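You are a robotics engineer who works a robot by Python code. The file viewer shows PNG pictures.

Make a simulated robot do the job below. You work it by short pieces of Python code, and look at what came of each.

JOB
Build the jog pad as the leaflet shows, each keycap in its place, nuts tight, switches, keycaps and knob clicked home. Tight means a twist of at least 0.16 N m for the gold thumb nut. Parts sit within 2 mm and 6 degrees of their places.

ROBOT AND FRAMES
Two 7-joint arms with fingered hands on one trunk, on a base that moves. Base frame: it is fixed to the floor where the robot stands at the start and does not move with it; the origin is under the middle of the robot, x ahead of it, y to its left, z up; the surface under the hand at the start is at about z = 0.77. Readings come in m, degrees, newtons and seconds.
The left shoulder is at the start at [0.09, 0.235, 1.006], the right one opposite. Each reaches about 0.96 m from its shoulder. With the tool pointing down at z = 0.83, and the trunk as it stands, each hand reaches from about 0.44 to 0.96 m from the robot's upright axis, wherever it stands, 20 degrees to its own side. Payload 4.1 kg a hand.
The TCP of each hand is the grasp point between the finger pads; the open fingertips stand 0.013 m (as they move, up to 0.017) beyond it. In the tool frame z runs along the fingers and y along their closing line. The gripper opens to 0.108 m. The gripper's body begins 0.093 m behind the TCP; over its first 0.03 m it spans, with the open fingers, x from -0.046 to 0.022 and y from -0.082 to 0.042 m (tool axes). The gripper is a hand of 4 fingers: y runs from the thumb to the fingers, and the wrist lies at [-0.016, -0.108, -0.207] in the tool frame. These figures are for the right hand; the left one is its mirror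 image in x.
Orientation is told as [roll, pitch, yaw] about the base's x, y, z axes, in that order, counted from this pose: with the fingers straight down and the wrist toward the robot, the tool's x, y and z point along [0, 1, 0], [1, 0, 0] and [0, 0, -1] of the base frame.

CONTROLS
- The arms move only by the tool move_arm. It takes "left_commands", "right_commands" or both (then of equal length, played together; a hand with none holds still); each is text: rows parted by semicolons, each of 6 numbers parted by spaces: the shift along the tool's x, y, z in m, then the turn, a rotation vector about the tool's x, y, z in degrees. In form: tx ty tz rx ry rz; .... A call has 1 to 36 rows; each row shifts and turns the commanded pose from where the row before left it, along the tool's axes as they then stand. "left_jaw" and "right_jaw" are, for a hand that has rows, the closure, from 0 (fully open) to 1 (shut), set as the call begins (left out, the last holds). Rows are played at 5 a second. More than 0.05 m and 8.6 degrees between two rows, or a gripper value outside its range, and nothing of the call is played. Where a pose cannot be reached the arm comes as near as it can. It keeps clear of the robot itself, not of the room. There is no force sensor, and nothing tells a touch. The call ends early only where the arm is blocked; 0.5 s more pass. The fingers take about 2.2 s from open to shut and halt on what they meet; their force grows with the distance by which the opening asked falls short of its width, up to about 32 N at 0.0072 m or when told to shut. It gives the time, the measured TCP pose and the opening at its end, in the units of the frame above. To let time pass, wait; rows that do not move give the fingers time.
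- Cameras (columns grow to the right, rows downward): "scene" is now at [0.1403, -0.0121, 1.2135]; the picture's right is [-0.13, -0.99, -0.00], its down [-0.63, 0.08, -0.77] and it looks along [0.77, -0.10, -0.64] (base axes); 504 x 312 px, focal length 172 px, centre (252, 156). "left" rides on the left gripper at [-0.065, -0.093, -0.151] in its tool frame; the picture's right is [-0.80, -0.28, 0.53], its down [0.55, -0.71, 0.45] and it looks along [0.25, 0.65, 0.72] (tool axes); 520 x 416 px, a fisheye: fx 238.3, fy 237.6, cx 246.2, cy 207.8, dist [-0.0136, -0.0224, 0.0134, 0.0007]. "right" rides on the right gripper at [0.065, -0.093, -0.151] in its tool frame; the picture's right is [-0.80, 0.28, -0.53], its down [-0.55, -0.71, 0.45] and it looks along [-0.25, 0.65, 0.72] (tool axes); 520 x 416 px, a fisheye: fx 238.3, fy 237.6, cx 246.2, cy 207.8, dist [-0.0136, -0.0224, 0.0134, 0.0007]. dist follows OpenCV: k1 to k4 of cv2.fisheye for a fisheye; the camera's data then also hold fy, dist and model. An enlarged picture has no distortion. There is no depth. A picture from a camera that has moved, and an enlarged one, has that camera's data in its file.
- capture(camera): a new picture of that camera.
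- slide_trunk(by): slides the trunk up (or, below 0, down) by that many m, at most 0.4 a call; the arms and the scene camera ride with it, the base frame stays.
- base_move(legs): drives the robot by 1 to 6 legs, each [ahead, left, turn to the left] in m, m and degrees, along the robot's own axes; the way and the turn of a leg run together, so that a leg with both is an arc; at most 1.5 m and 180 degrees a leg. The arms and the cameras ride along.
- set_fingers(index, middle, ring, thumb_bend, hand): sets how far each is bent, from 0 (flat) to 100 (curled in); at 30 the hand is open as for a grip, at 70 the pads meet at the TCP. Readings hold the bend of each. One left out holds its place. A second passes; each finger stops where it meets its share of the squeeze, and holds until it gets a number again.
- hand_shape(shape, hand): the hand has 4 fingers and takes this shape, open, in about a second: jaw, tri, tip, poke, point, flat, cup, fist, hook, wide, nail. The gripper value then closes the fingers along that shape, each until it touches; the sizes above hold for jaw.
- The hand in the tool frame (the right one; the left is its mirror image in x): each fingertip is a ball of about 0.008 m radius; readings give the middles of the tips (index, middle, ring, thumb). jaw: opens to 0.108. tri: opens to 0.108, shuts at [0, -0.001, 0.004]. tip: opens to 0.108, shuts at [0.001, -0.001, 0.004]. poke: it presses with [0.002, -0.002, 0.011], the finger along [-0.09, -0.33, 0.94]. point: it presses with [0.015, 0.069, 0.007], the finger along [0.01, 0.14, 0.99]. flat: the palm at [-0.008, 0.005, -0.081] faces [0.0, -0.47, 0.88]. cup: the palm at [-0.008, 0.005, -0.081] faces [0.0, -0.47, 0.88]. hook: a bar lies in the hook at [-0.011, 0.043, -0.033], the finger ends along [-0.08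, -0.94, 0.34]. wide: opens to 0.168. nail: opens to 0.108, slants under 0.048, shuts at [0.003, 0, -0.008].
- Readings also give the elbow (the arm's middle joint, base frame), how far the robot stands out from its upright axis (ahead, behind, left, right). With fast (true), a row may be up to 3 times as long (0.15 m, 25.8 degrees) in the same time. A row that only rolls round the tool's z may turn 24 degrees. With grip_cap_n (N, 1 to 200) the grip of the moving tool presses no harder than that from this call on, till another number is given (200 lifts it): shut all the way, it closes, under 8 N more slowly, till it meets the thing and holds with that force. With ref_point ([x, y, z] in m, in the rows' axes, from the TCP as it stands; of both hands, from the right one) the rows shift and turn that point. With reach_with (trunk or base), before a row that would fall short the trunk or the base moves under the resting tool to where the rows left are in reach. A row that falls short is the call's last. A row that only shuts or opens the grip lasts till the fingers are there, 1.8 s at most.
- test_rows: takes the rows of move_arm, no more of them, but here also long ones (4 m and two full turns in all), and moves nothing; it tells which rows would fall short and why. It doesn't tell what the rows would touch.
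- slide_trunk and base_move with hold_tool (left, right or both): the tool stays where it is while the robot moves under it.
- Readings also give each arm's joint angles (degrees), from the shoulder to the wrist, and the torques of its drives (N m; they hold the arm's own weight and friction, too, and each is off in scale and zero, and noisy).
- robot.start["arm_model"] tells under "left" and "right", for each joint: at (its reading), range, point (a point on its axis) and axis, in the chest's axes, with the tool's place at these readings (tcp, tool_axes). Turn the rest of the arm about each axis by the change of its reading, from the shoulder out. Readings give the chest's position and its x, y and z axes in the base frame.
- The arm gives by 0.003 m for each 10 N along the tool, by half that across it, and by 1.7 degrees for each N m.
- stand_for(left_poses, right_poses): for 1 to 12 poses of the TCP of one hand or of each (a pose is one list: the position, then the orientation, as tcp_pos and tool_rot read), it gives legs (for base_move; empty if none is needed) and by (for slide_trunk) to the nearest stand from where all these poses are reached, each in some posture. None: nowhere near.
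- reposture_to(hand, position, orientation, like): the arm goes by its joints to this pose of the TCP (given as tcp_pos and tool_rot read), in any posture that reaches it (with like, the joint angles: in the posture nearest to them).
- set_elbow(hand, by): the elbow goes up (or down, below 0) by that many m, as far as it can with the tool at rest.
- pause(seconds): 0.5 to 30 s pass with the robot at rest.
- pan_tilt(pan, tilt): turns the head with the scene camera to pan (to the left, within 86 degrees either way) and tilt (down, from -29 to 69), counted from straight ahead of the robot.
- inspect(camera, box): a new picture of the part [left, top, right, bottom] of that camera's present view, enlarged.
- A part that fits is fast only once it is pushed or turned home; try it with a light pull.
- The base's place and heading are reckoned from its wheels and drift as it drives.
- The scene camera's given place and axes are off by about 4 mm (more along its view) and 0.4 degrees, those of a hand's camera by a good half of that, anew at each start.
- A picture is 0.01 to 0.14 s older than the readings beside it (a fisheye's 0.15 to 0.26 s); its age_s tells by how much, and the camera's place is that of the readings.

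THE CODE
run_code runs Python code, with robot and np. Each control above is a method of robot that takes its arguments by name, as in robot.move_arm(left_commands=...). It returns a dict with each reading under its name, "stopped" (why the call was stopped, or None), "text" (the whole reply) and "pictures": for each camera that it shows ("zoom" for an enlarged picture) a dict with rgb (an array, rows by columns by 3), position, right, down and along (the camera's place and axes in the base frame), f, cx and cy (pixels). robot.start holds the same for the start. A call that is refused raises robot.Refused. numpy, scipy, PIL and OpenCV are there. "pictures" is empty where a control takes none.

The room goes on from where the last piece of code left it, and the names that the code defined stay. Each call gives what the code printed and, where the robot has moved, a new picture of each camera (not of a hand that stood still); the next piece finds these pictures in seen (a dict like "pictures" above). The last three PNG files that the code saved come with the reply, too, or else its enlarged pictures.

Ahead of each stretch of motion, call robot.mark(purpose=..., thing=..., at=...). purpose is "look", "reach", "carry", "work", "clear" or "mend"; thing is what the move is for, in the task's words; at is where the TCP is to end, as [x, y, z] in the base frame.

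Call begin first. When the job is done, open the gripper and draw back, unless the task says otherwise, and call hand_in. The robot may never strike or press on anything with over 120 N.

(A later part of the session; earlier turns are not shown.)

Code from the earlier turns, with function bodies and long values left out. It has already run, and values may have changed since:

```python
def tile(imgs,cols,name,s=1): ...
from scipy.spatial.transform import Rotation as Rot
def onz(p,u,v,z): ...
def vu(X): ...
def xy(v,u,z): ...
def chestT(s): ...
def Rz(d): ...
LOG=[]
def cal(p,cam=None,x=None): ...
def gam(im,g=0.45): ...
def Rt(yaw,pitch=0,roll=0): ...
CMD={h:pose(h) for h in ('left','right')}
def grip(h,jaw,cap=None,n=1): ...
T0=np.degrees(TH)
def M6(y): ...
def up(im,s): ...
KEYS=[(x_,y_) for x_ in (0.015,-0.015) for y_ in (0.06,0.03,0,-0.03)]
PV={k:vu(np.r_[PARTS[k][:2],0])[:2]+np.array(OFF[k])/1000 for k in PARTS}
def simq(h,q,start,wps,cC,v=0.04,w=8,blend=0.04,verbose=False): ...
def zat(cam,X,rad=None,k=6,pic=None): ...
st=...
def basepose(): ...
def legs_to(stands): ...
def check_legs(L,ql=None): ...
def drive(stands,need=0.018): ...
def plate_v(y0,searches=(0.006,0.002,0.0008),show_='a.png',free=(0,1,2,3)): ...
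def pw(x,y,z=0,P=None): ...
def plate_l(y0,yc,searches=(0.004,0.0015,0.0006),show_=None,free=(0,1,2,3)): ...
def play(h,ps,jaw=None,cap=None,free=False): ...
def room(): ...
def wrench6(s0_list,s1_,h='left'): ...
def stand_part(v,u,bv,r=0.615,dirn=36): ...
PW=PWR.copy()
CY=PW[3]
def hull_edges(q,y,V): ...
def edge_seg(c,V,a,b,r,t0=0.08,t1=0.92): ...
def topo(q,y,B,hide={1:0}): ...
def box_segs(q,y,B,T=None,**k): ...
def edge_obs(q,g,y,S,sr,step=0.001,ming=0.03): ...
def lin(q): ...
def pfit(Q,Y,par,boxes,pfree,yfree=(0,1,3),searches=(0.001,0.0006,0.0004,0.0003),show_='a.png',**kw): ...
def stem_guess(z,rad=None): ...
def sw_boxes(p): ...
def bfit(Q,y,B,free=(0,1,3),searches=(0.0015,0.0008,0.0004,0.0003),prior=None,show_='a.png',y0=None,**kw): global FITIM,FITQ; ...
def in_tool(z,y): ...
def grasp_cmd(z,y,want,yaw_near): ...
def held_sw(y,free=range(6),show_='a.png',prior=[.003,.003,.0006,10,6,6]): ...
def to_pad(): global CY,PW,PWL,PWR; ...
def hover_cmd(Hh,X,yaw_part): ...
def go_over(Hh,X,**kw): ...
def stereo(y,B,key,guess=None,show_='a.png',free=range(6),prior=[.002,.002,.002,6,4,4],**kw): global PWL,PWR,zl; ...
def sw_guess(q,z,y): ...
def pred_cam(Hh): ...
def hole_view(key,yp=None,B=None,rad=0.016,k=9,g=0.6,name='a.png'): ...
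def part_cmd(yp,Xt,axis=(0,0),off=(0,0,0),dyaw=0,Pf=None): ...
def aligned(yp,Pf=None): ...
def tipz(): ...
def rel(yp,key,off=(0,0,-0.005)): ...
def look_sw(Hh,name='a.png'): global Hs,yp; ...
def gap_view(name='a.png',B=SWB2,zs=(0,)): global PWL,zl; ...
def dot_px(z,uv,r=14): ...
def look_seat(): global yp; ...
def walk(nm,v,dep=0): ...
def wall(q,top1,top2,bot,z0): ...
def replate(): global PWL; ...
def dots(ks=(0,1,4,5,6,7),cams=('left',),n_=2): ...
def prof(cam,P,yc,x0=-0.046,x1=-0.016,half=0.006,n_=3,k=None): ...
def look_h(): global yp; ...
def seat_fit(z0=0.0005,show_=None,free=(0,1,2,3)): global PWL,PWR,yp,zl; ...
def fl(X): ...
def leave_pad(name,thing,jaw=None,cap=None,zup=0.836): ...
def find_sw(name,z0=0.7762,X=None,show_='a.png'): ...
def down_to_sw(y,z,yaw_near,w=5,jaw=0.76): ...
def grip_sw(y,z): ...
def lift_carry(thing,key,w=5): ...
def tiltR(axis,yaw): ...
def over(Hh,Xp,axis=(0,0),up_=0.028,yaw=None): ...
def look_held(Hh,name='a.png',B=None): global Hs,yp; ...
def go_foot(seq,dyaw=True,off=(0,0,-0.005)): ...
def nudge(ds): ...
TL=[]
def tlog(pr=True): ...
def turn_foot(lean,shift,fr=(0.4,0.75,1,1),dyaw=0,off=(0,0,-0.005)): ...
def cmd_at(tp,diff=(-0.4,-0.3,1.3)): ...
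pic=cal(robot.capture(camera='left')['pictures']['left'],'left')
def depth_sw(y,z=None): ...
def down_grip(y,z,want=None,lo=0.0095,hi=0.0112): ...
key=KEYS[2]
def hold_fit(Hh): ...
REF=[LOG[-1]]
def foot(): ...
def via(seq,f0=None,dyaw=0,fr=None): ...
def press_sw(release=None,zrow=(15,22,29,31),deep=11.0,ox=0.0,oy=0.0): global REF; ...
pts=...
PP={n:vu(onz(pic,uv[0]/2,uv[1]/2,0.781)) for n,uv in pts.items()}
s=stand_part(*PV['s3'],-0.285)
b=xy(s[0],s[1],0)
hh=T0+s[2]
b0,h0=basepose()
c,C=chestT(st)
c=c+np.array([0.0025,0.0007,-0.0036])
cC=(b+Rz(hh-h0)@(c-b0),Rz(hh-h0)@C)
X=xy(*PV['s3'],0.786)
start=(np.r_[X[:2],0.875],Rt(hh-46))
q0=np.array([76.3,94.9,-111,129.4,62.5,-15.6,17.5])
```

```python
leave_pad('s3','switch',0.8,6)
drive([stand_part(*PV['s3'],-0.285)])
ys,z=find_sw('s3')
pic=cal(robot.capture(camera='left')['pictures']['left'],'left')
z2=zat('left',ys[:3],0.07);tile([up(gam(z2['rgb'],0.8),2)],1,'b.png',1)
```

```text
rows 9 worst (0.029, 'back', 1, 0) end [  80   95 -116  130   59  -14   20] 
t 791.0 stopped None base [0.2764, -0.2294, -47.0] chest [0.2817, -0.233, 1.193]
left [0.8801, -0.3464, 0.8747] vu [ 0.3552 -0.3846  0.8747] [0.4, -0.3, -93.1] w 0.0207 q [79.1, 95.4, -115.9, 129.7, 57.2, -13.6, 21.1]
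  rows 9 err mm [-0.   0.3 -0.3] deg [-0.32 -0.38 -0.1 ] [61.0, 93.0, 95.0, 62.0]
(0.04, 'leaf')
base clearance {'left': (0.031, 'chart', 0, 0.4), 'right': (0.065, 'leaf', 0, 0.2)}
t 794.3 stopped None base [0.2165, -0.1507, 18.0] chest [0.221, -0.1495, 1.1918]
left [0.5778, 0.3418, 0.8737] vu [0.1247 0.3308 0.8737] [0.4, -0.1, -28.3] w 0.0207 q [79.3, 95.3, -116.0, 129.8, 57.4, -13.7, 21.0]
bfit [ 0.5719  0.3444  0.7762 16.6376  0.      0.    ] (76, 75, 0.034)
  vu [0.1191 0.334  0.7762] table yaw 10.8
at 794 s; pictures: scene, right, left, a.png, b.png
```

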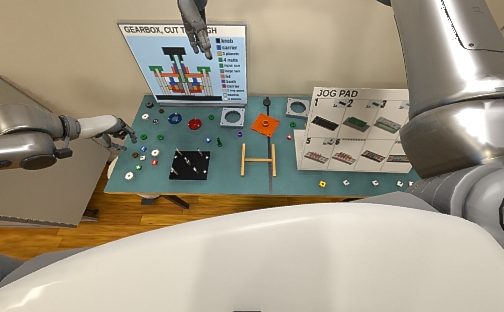

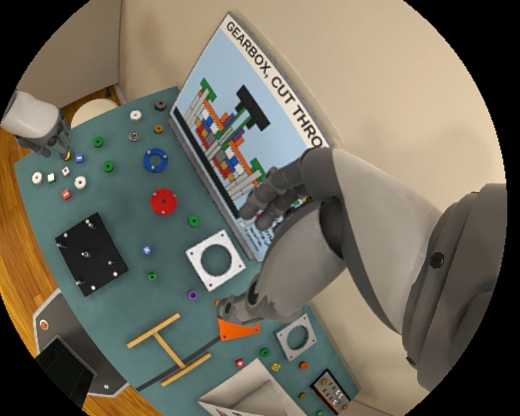

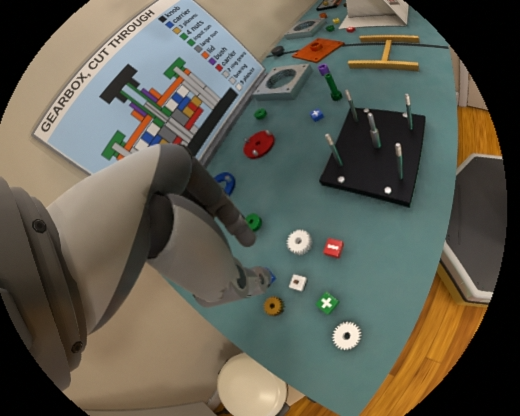

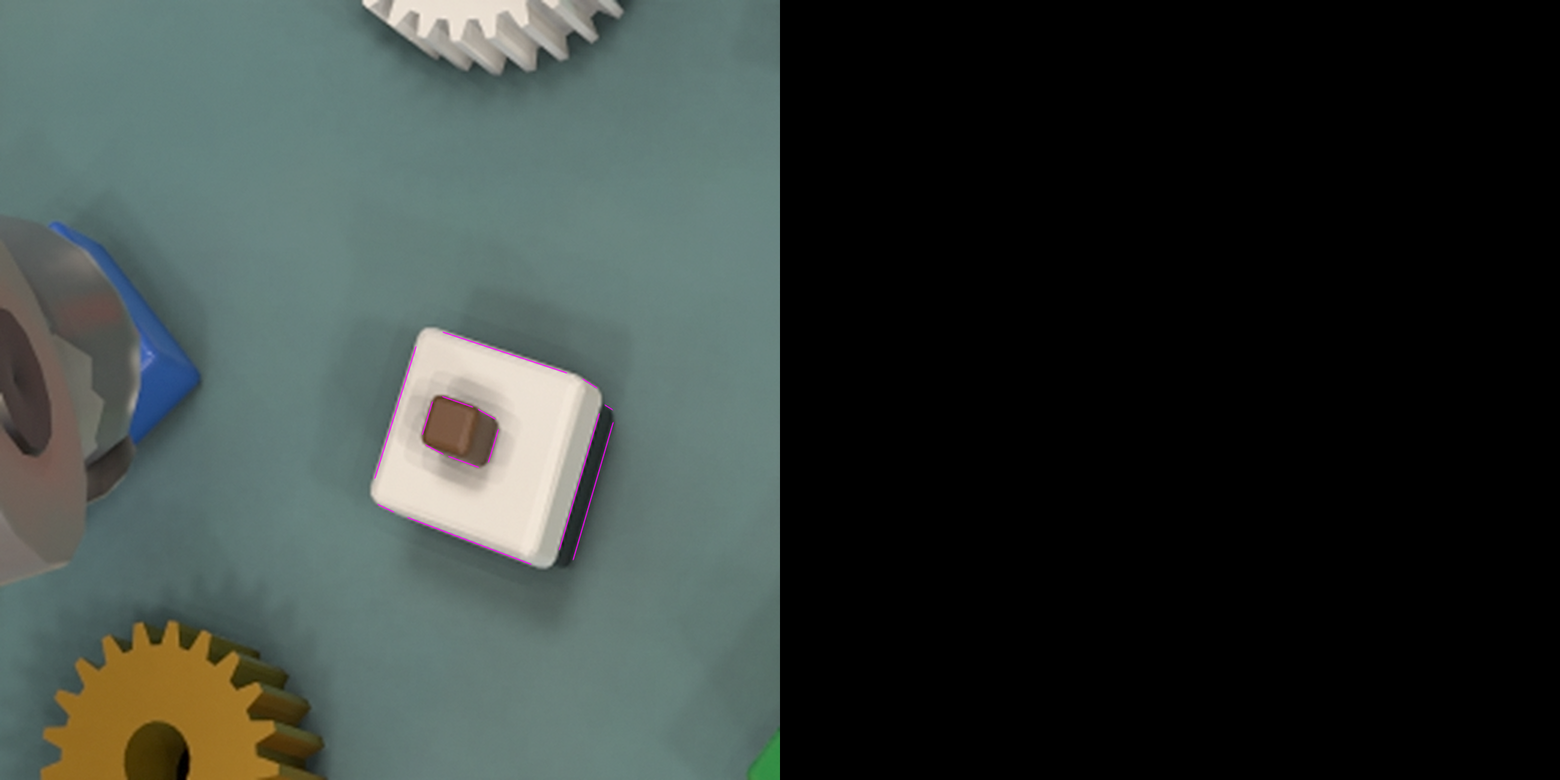

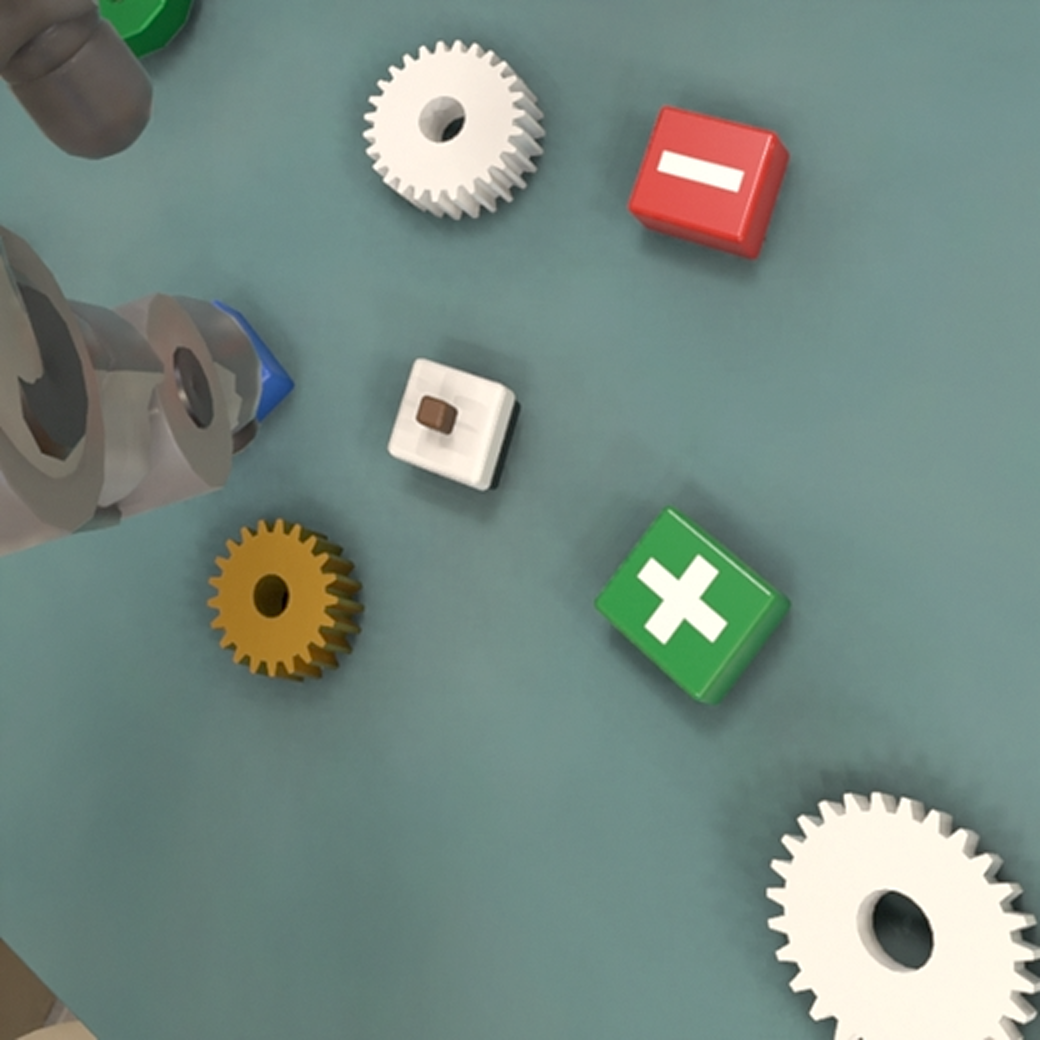

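```python
CAPV2={n:zat('left',onz(cal(z2),*uv,0.778),0.025) for n,uv in (('redm',(355,90)),('greenp',(346,302)))}
WS=[0,-0.0005,0.0092]
ys,z=down_to_sw(ys,z,16,w=5,jaw=None);print(room())
```

```text
t 798.0 stopped None base [0.2166, -0.1507, 18.0] chest [0.2211, -0.1487, 1.192]
left [0.5735, 0.3466, 0.7947] vu [0.1209 0.336  0.7947] [0.2, -0.3, 16.5] w 0.0207 q [40.4, 85.8, -87.9, 128.2, 5.0, -45.6, 96.0]
  rows 14 err mm [0.1 2.1 1.6] deg [ 0.28 -0.23 -0.07] [61.0, 93.0, 95.0, 62.0]
bfit [ 0.5714  0.3442  0.7762 16.5776  0.      0.    ] (72, 62, 0.027)
  in tool [-0.4 -1.3 18.5] 0.0020994434824643804 0.0207
(0.114, 'table')
at 798 s; pictures: scene, left, a.png
```

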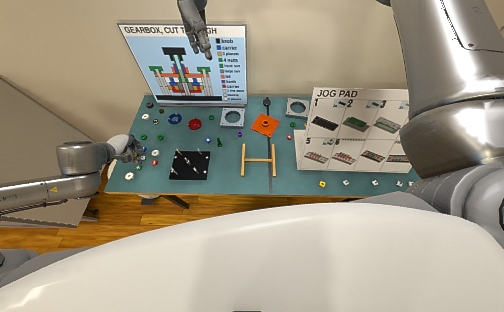

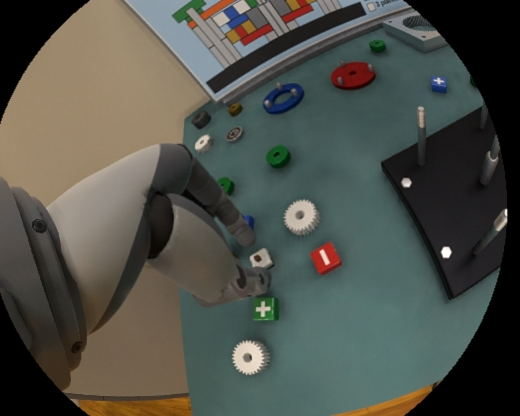

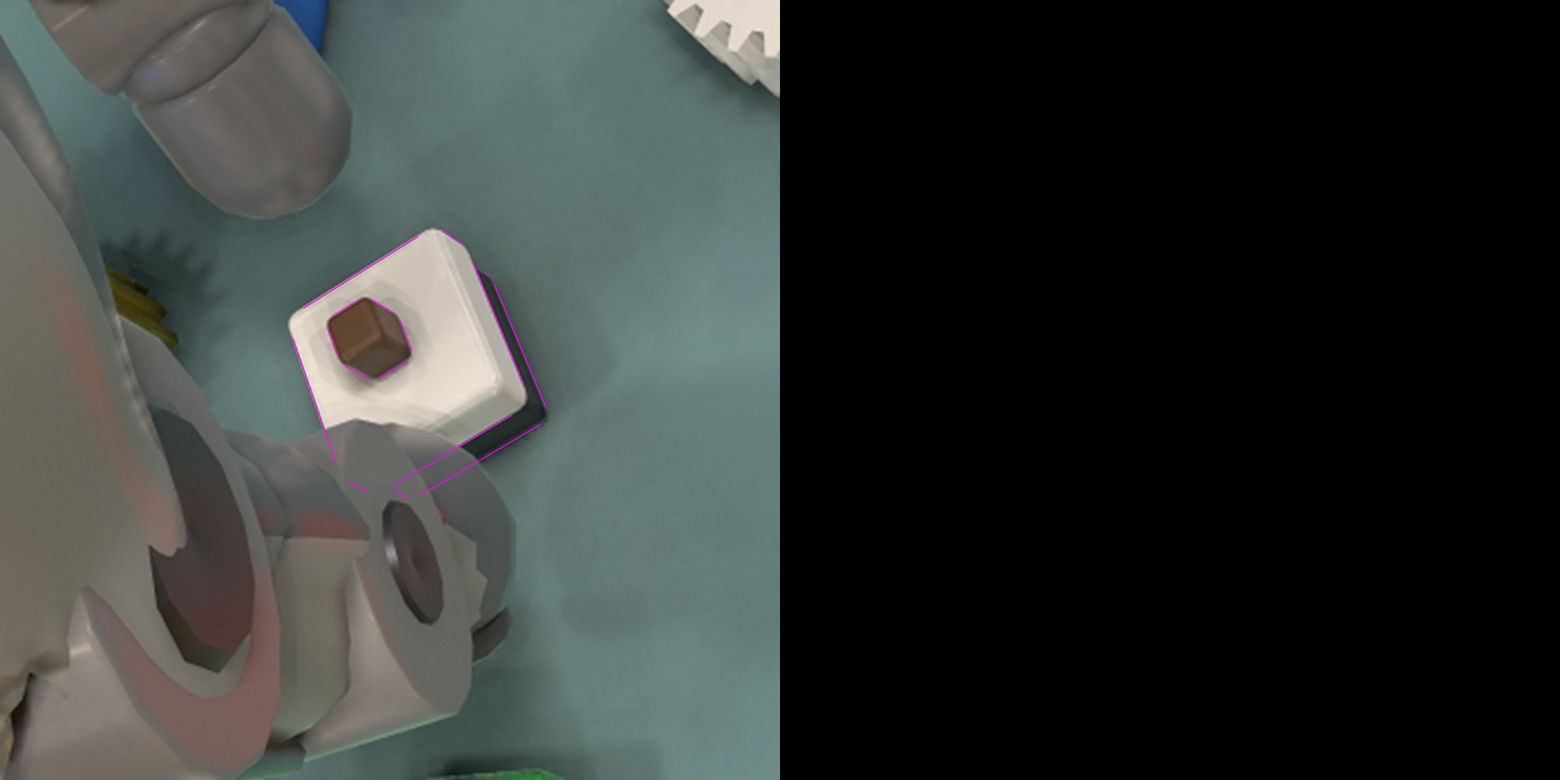

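```python
WS=[-0.0003,-0.0007,0.0089]
ys,Hs,z=down_grip(ys,z,lo=0.008,hi=0.0098)
```

```text
by size [-0.2 -1.  19. ] by table [-0.4 -1.3 18.5] cmd z-table 16.9 (76, 70, 0.017)
t 798.9 stopped None base [0.2166, -0.1507, 18.0] chest [0.2212, -0.1486, 1.192]
left [0.5732, 0.3465, 0.7843] vu [0.1206 0.336  0.7843] [0.2, -0.3, 16.5] w 0.0207 q [39.2, 84.8, -87.7, 126.9, 3.8, -45.3, 96.5]
  rows 4 err mm [0.2 2.1 1.1] deg [ 0.28 -0.23 -0.08] [61.0, 93.0, 95.0, 62.0]
  by size [-1.7 -1.6  8.6] by table [-2.2 -2.4  7.4] cmd z-table 7.0 (84, 70, 0.019)
t 800.0 stopped None base [0.2166, -0.1507, 18.0] chest [0.2212, -0.1486, 1.192]
left [0.5733, 0.3464, 0.7845] vu [0.1207 0.3359 0.7845] [0.2, -0.3, 16.5] w 0.0093 q [39.3, 84.8, -87.7, 126.9, 3.8, -45.3, 96.5]
   [66.0, 95.0, 97.0, 65.0] [[-0.0011, 0.012, 0.005], [0.0098, -0.0042, -0.0552], [0.0262, -0.0082, -0.0635], [0.0003, -0.0161, 0.0034]]
bfit [ 0.5694  0.3434  0.7755 15.5197  1.0563  0.009 ] (69, 53, 0.014)
  in tool [-1.9 -3.3  8.1] yaw -1.1 axis in tool [0.2 1.2]
at 800 s; pictures: scene, left, a.png
```

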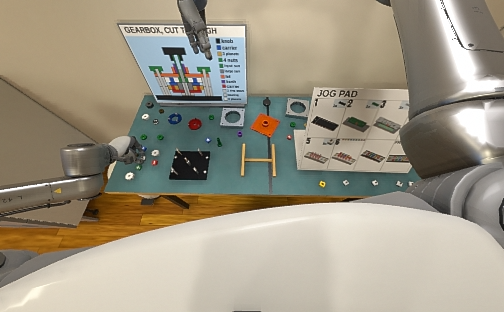

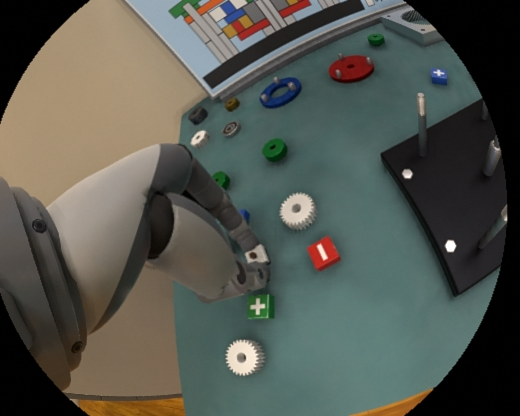

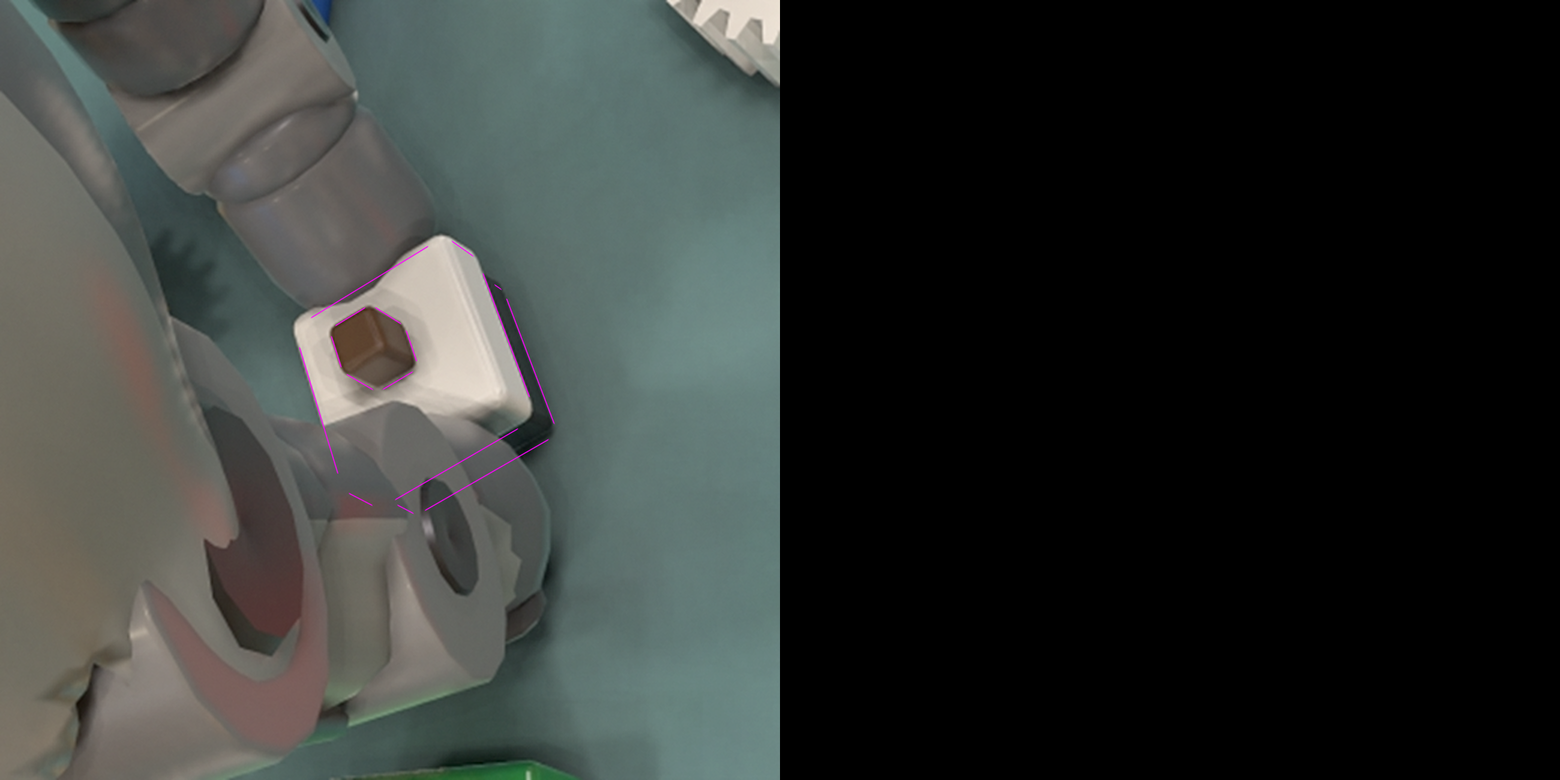

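```python
key=KEYS[6];lift_carry('switch',key,w=5)
ys,Hs,z=held_sw(pred_cam(Hs),prior=[.003,.003,.002,10,6,6]);ys,Hs,z=held_sw(pred_cam(Hs),prior=[.003,.003,.002,10,6,6],show_='b.png')
assert 0.007<Hs[0][2]<0.0105
to_pad();print(PW)
over(Hs,[key[0]+0.0008,key[1]-0.0002,0.0075],(-2.5,-2.0));REF=[LOG[-1]]
look_held(Hs);tlog()
```

```text
rows 12 worst (0.118, 'table', 0, 0) end [  81   95 -116  130   62  -14   18] 
t 802.9 stopped None base [0.2166, -0.1507, 18.0] chest [0.2211, -0.1486, 1.192]
left [0.5783, 0.3475, 0.8754] vu [0.1257 0.3364 0.8754] [0.3, -0.3, -28.0] w 0.0091 q [82.4, 95.4, -119.3, 129.2, 59.1, -12.8, 19.8]
  rows 12 err mm [0.2 0.7 0.4] deg [ 0.12 -0.41  0.  ] [66.0, 100.0, 100.0, 65.0]
bfit [  0.5743   0.3488   0.8679 -29.5452  -0.2732   0.6386] (68, 61, 0.027)
  in tool [-1.5 -2.4  9.4] yaw -1.6 axis in tool [-0.3 -0.2]
bfit [  0.574    0.3488   0.8681 -29.5582  -0.2364   0.6024] (67, 60, 0.02)
  in tool [-1.7 -2.7  9.1] yaw -1.6 axis in tool [-0.3 -0.2]
base clearance {'left': (0.029, 'chart', 0, 0.6), 'right': (0.064, 'leaf', 0, 0.8)}
t 806.0 stopped None base [0.2762, -0.2373, -46.9] chest [0.2807, -0.2385, 1.193]
left [0.8824, -0.349, 0.8779] vu [ 0.3573 -0.3874  0.8779] [0.2, -0.1, -92.7] w 0.0091 q [83.0, 95.3, -119.7, 129.2, 60.3, -12.9, 19.0]
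efit [ 0.9499 -0.5652  0.7877  8.7406  0.      0.    ] n 327 inl 316 med 0.075
[ 0.9499 -0.5652  0.788   8.7406  0.      0.    ]
rows 9 worst (0.04, 'leaf', 2, 0) end [  74   60 -104   98   50  -25   48] 
t 808.4 stopped None base [0.2762, -0.2371, -46.9] chest [0.2805, -0.2391, 1.1946]
left [0.9383, -0.5698, 0.8036] vu [ 0.3904 -0.6128  0.8036] [2.3, 1.9, -79.7] w 0.009 q [72.1, 60.7, -102.3, 97.6, 49.0, -24.5, 47.9]
  rows 10 err mm [ 0.5  0.5 -0.9] deg [-0.17 -0.07 -0.13] [67.0, 100.0, 100.0, 65.0]
(0.062, 'back')
66 ] n 104 inl 101 med 0.023 |     ] n 204 inl 92 med 0.317
bfit [ -0.0163   0.0065   0.0045 -89.6396   5.067    5.0964] (61, 38, 0.07)
  rel key mm [-1.25  6.51  4.51] yaw 0.4 axis [-5.1 -5.1] | in tool [-1.9 -5.   7.3] | mono [-0.45  5.35  2.79]
  foot rel key [-0.81  6.95 -0.46]
  F [0. 0. 0.] tips [[-15.1, -9.6, 6.4], [-14.7, 17.5, 9.0]]
  tool in plate [-14.86   1.24  11.76] cmd [-12.78  -3.2   16.52] diff [-2.08  4.44 -4.76] PWL [ 1.43 -3.61  3.35] [ 9.07  2.38 -0.27]
at 808 s; pictures: scene, right, left, b.png, a.png
```

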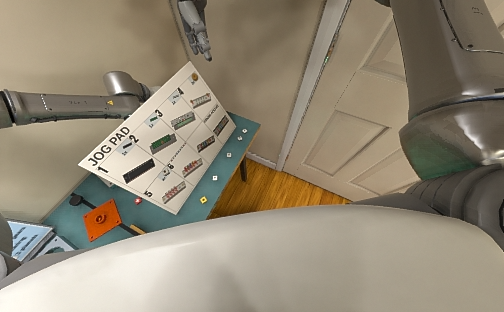

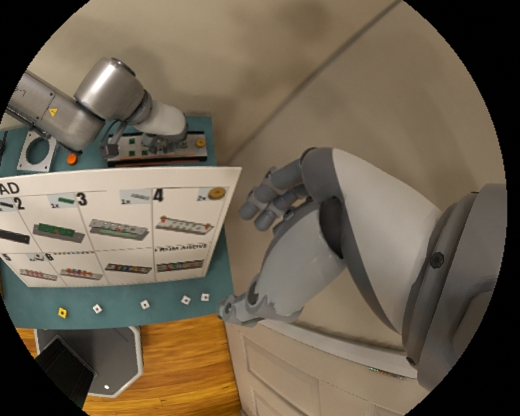

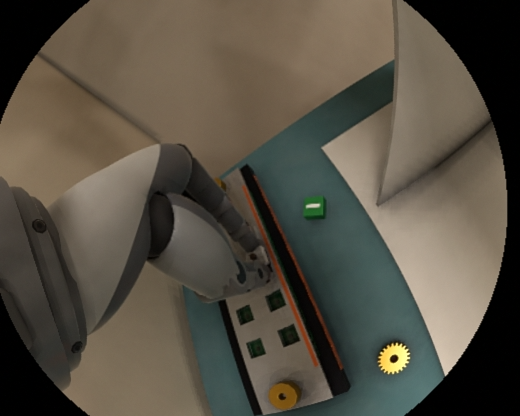

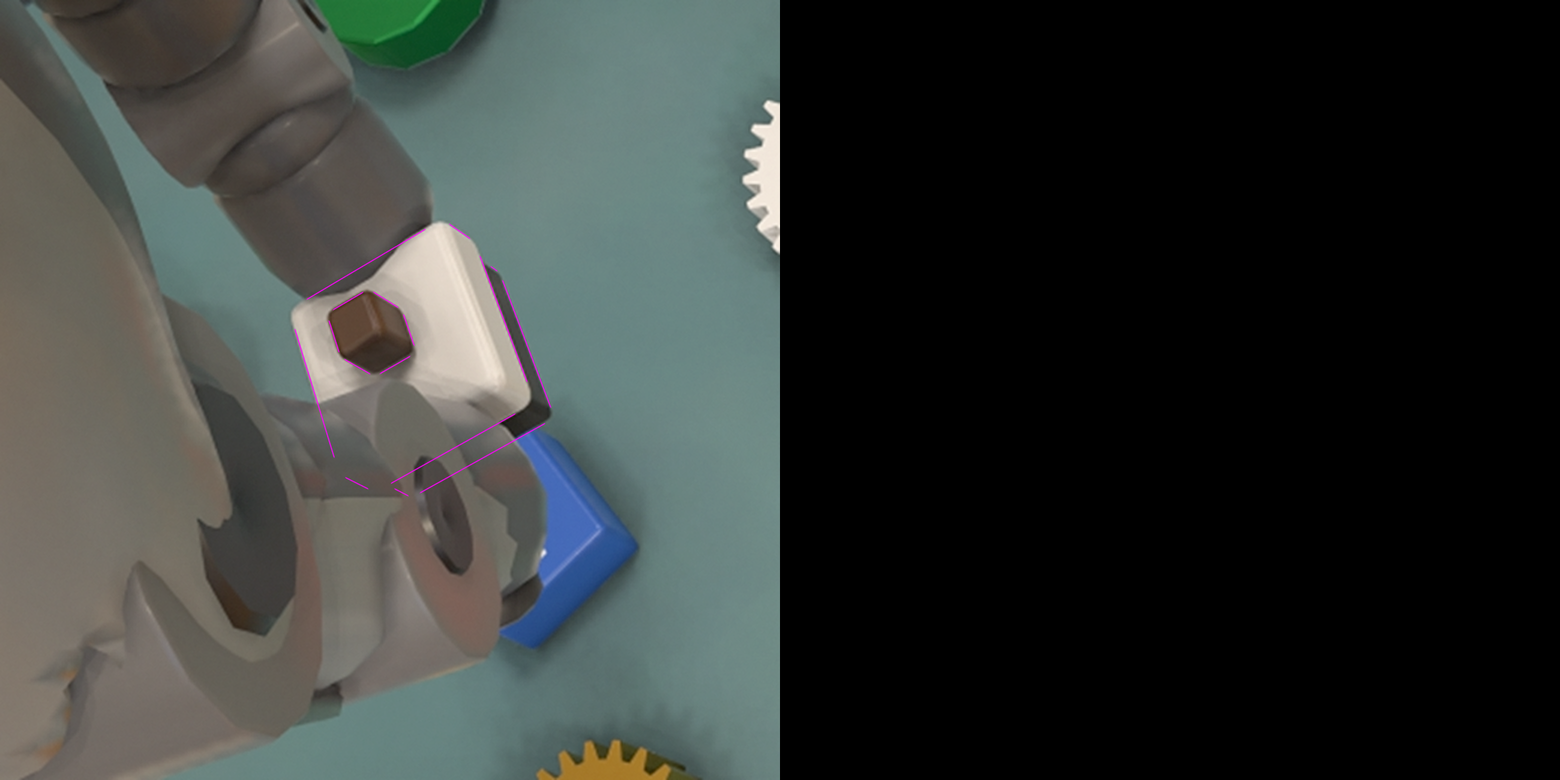

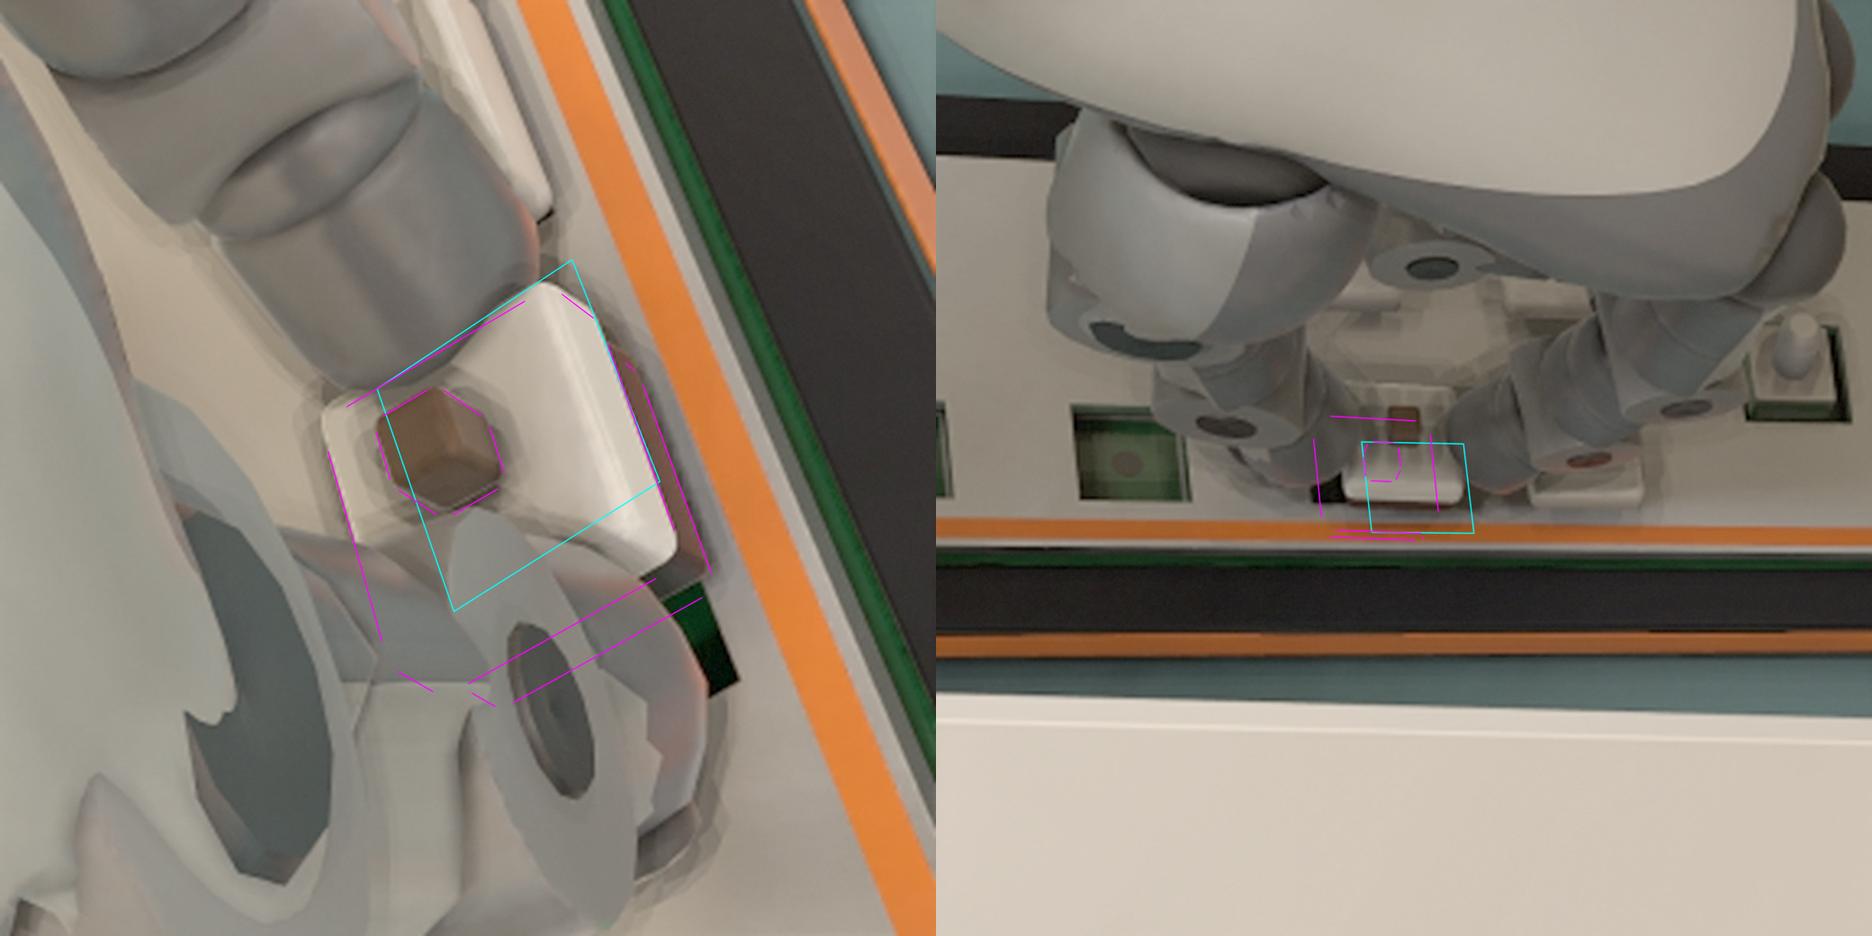

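```python
P0_=PW.copy();P=PW.copy();P[:3]=pw(0.004,0.008,0)
PWR=plate_v(P,(0.005,0.003,0.0015,0.0008),'a.png');print(np.round(Rz(CY).T@(PWR[:3]-PW[:3])*1000,1))
P=PWR.copy();P[2]=0.7875;PWL=plate_l(P,key[1],(0.005,0.002,0.001),None);PWL=plate_l(PWL,key[1],(0.001,0.0008,0.0005),'b.png',range(6));print(np.round(Rz(CY).T@(PWL[:3]-PW[:3])*1000,1))
for s in LOG[-4:]: print(s['clock'],s['robot x, y, heading'],s['chest position'],s['right_tcp_pos'],s['right_tool_rot'])
```

```text
efit [ 0.9536 -0.5587  0.7869  9.0025  0.      0.    ] n 284 inl 249 med 0.094
[ 4.6  5.8 -1.1]
efit [ 0.9525 -0.559   0.7868  9.1707  0.      0.    ] n 150 inl 150 med 0.056
efit [ 0.9525 -0.5589  0.7867  9.1339 -0.3503 -0.1539] n 152 inl 152 med 0.02
[ 3.5  5.8 -1.3]
800.0 [0.2166, -0.1507, 18.0] [0.2212, -0.1486, 1.192] [0.7569, 0.0662, 1.1165] [1.0, 18.7, 34.9]
802.9 [0.2166, -0.1507, 18.0] [0.2211, -0.1486, 1.192] [0.7555, 0.0656, 1.1156] [1.0, 18.7, 35.0]
806.0 [0.2762, -0.2373, -46.9] [0.2807, -0.2385, 1.193] [0.7045, -0.631, 1.1151] [1.2, 18.6, -29.7]
808.4 [0.2762, -0.2371, -46.9] [0.2805, -0.2391, 1.1946] [0.704, -0.6286, 1.1161] [1.1, 18.6, -29.7]
at 808 s; pictures: a.png, b.png
```

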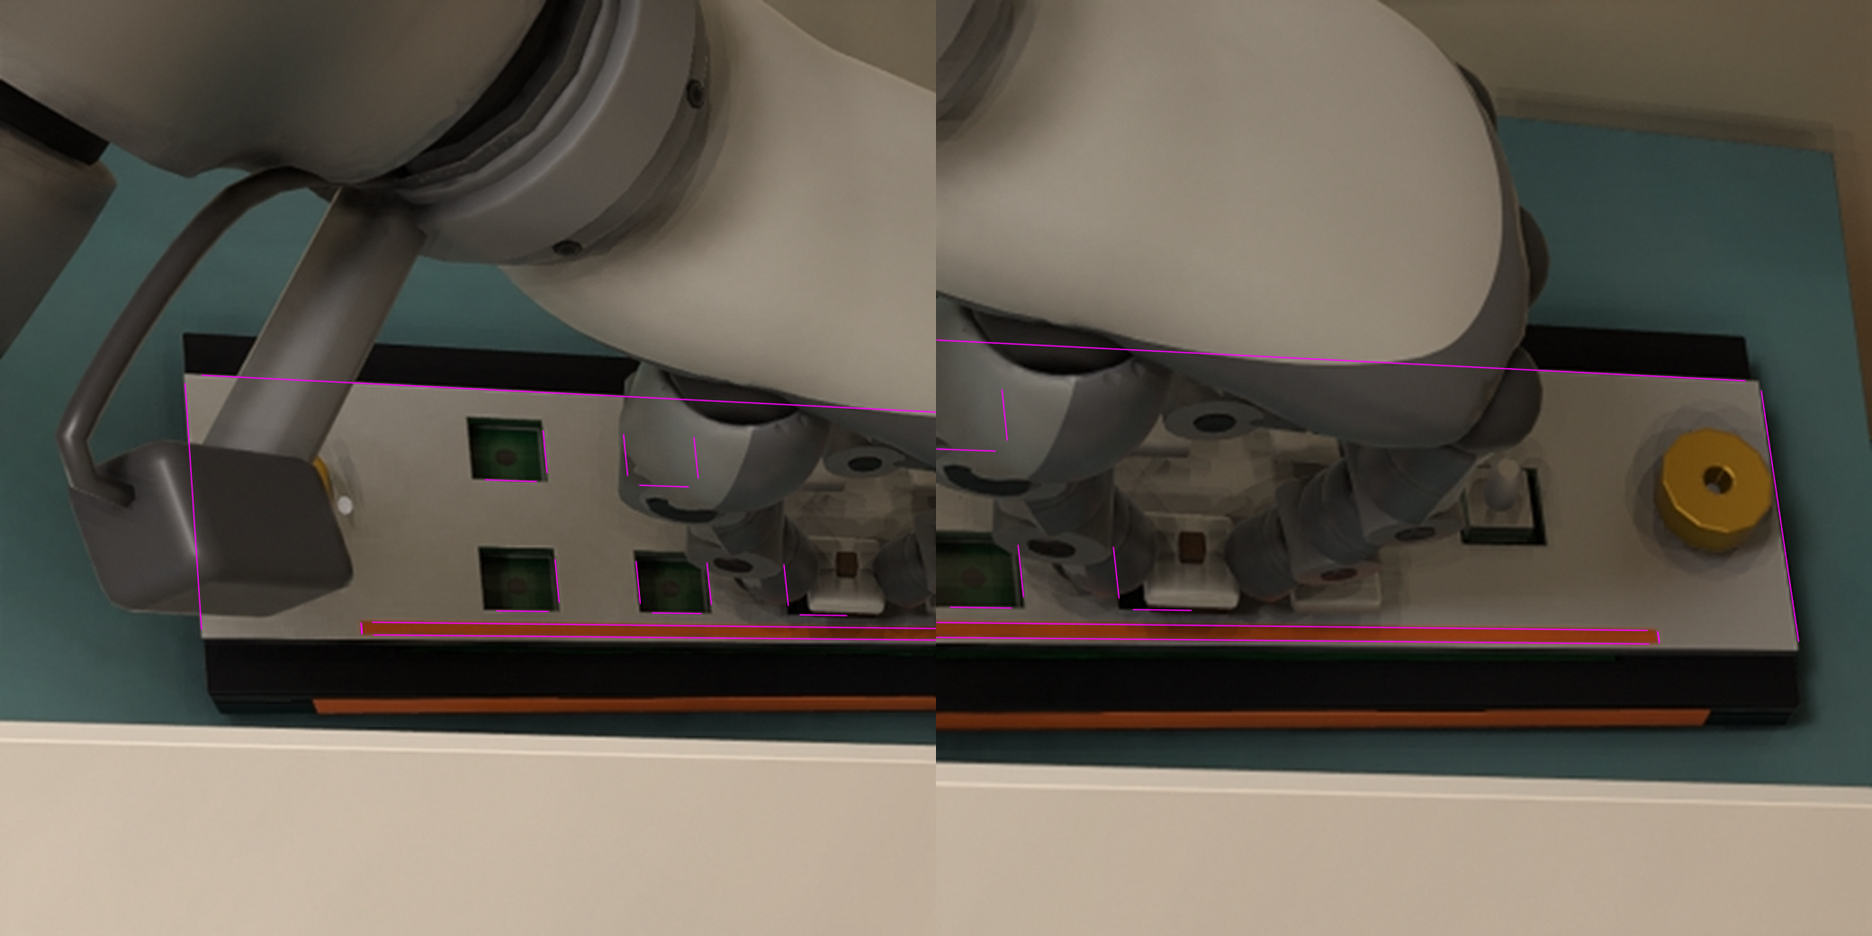

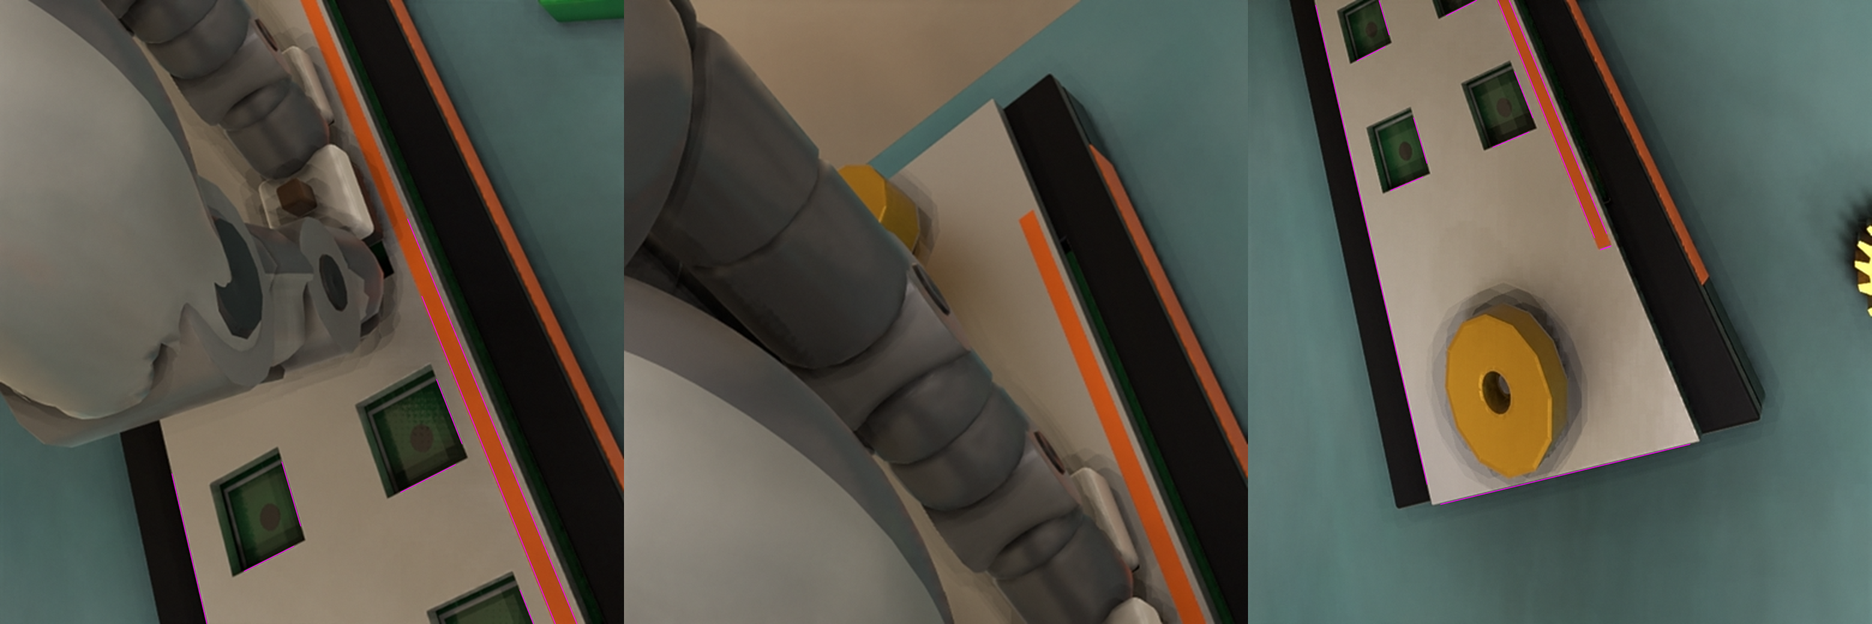

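```python
PW=PWL.copy();PW[2]=0.788;PW[4:]=0;CY=PW[3]
Hs=(np.array([-0.0016,-0.0026,0.0091]),np.array(M6(np.array([0,0,0,0,0,0.]))))
ys,Hs,z=held_sw(np.r_[pred_cam(Hs)[:3],CY,0,0],prior=[.003,.003,.001,10,6,6],show_=None)
look_held(Hs);tlog();print(wrench6([LOG[-2]],st)[0])
z=zat('left',pw(*KEYS[7],0.002,PWL),k=9);tile([up(gam(z['rgb'],0.7),2)],1,'b.png',1)
```

```text
bfit [ 0.9376 -0.568   0.7905  8.6001  2.0684  2.945 ] (63, 47, 0.054)
  in tool [-0.1 -1.  13.2] yaw -1.9 axis in tool [4.2 1.1]
503] n 152 inl 152 med 0.019 |    ] n 274 inl 242 med 0.089
bfit [-0.0176 -0.0043  0.0084 -0.7065 -2.7828  2.587 ] (93, 74, 0.052)
  rel key mm [-2.58 -4.29  8.41] yaw -0.7 axis [-2.8 -2.6] | in tool [-1.4 -3.6  8.8] | mono [-2.51 -4.42  8.22]
  foot rel key [-2.33 -4.06  3.42]
  F [0. 0. 0.] tips [[-16.9, -19.0, 11.8], [-16.4, 8.1, 14.3]]
  tool in plate [-16.42  -8.15  17.09] cmd [-16.37  -8.91  16.52] diff [-0.05  0.76  0.57] PWL [ 0.  -0.  -1.3] [ 9.14 -0.35 -0.15]
[  0.93  -7.84 -13.56   0.07   0.01  -0.03]
at 808 s; pictures: a.png, b.png
```

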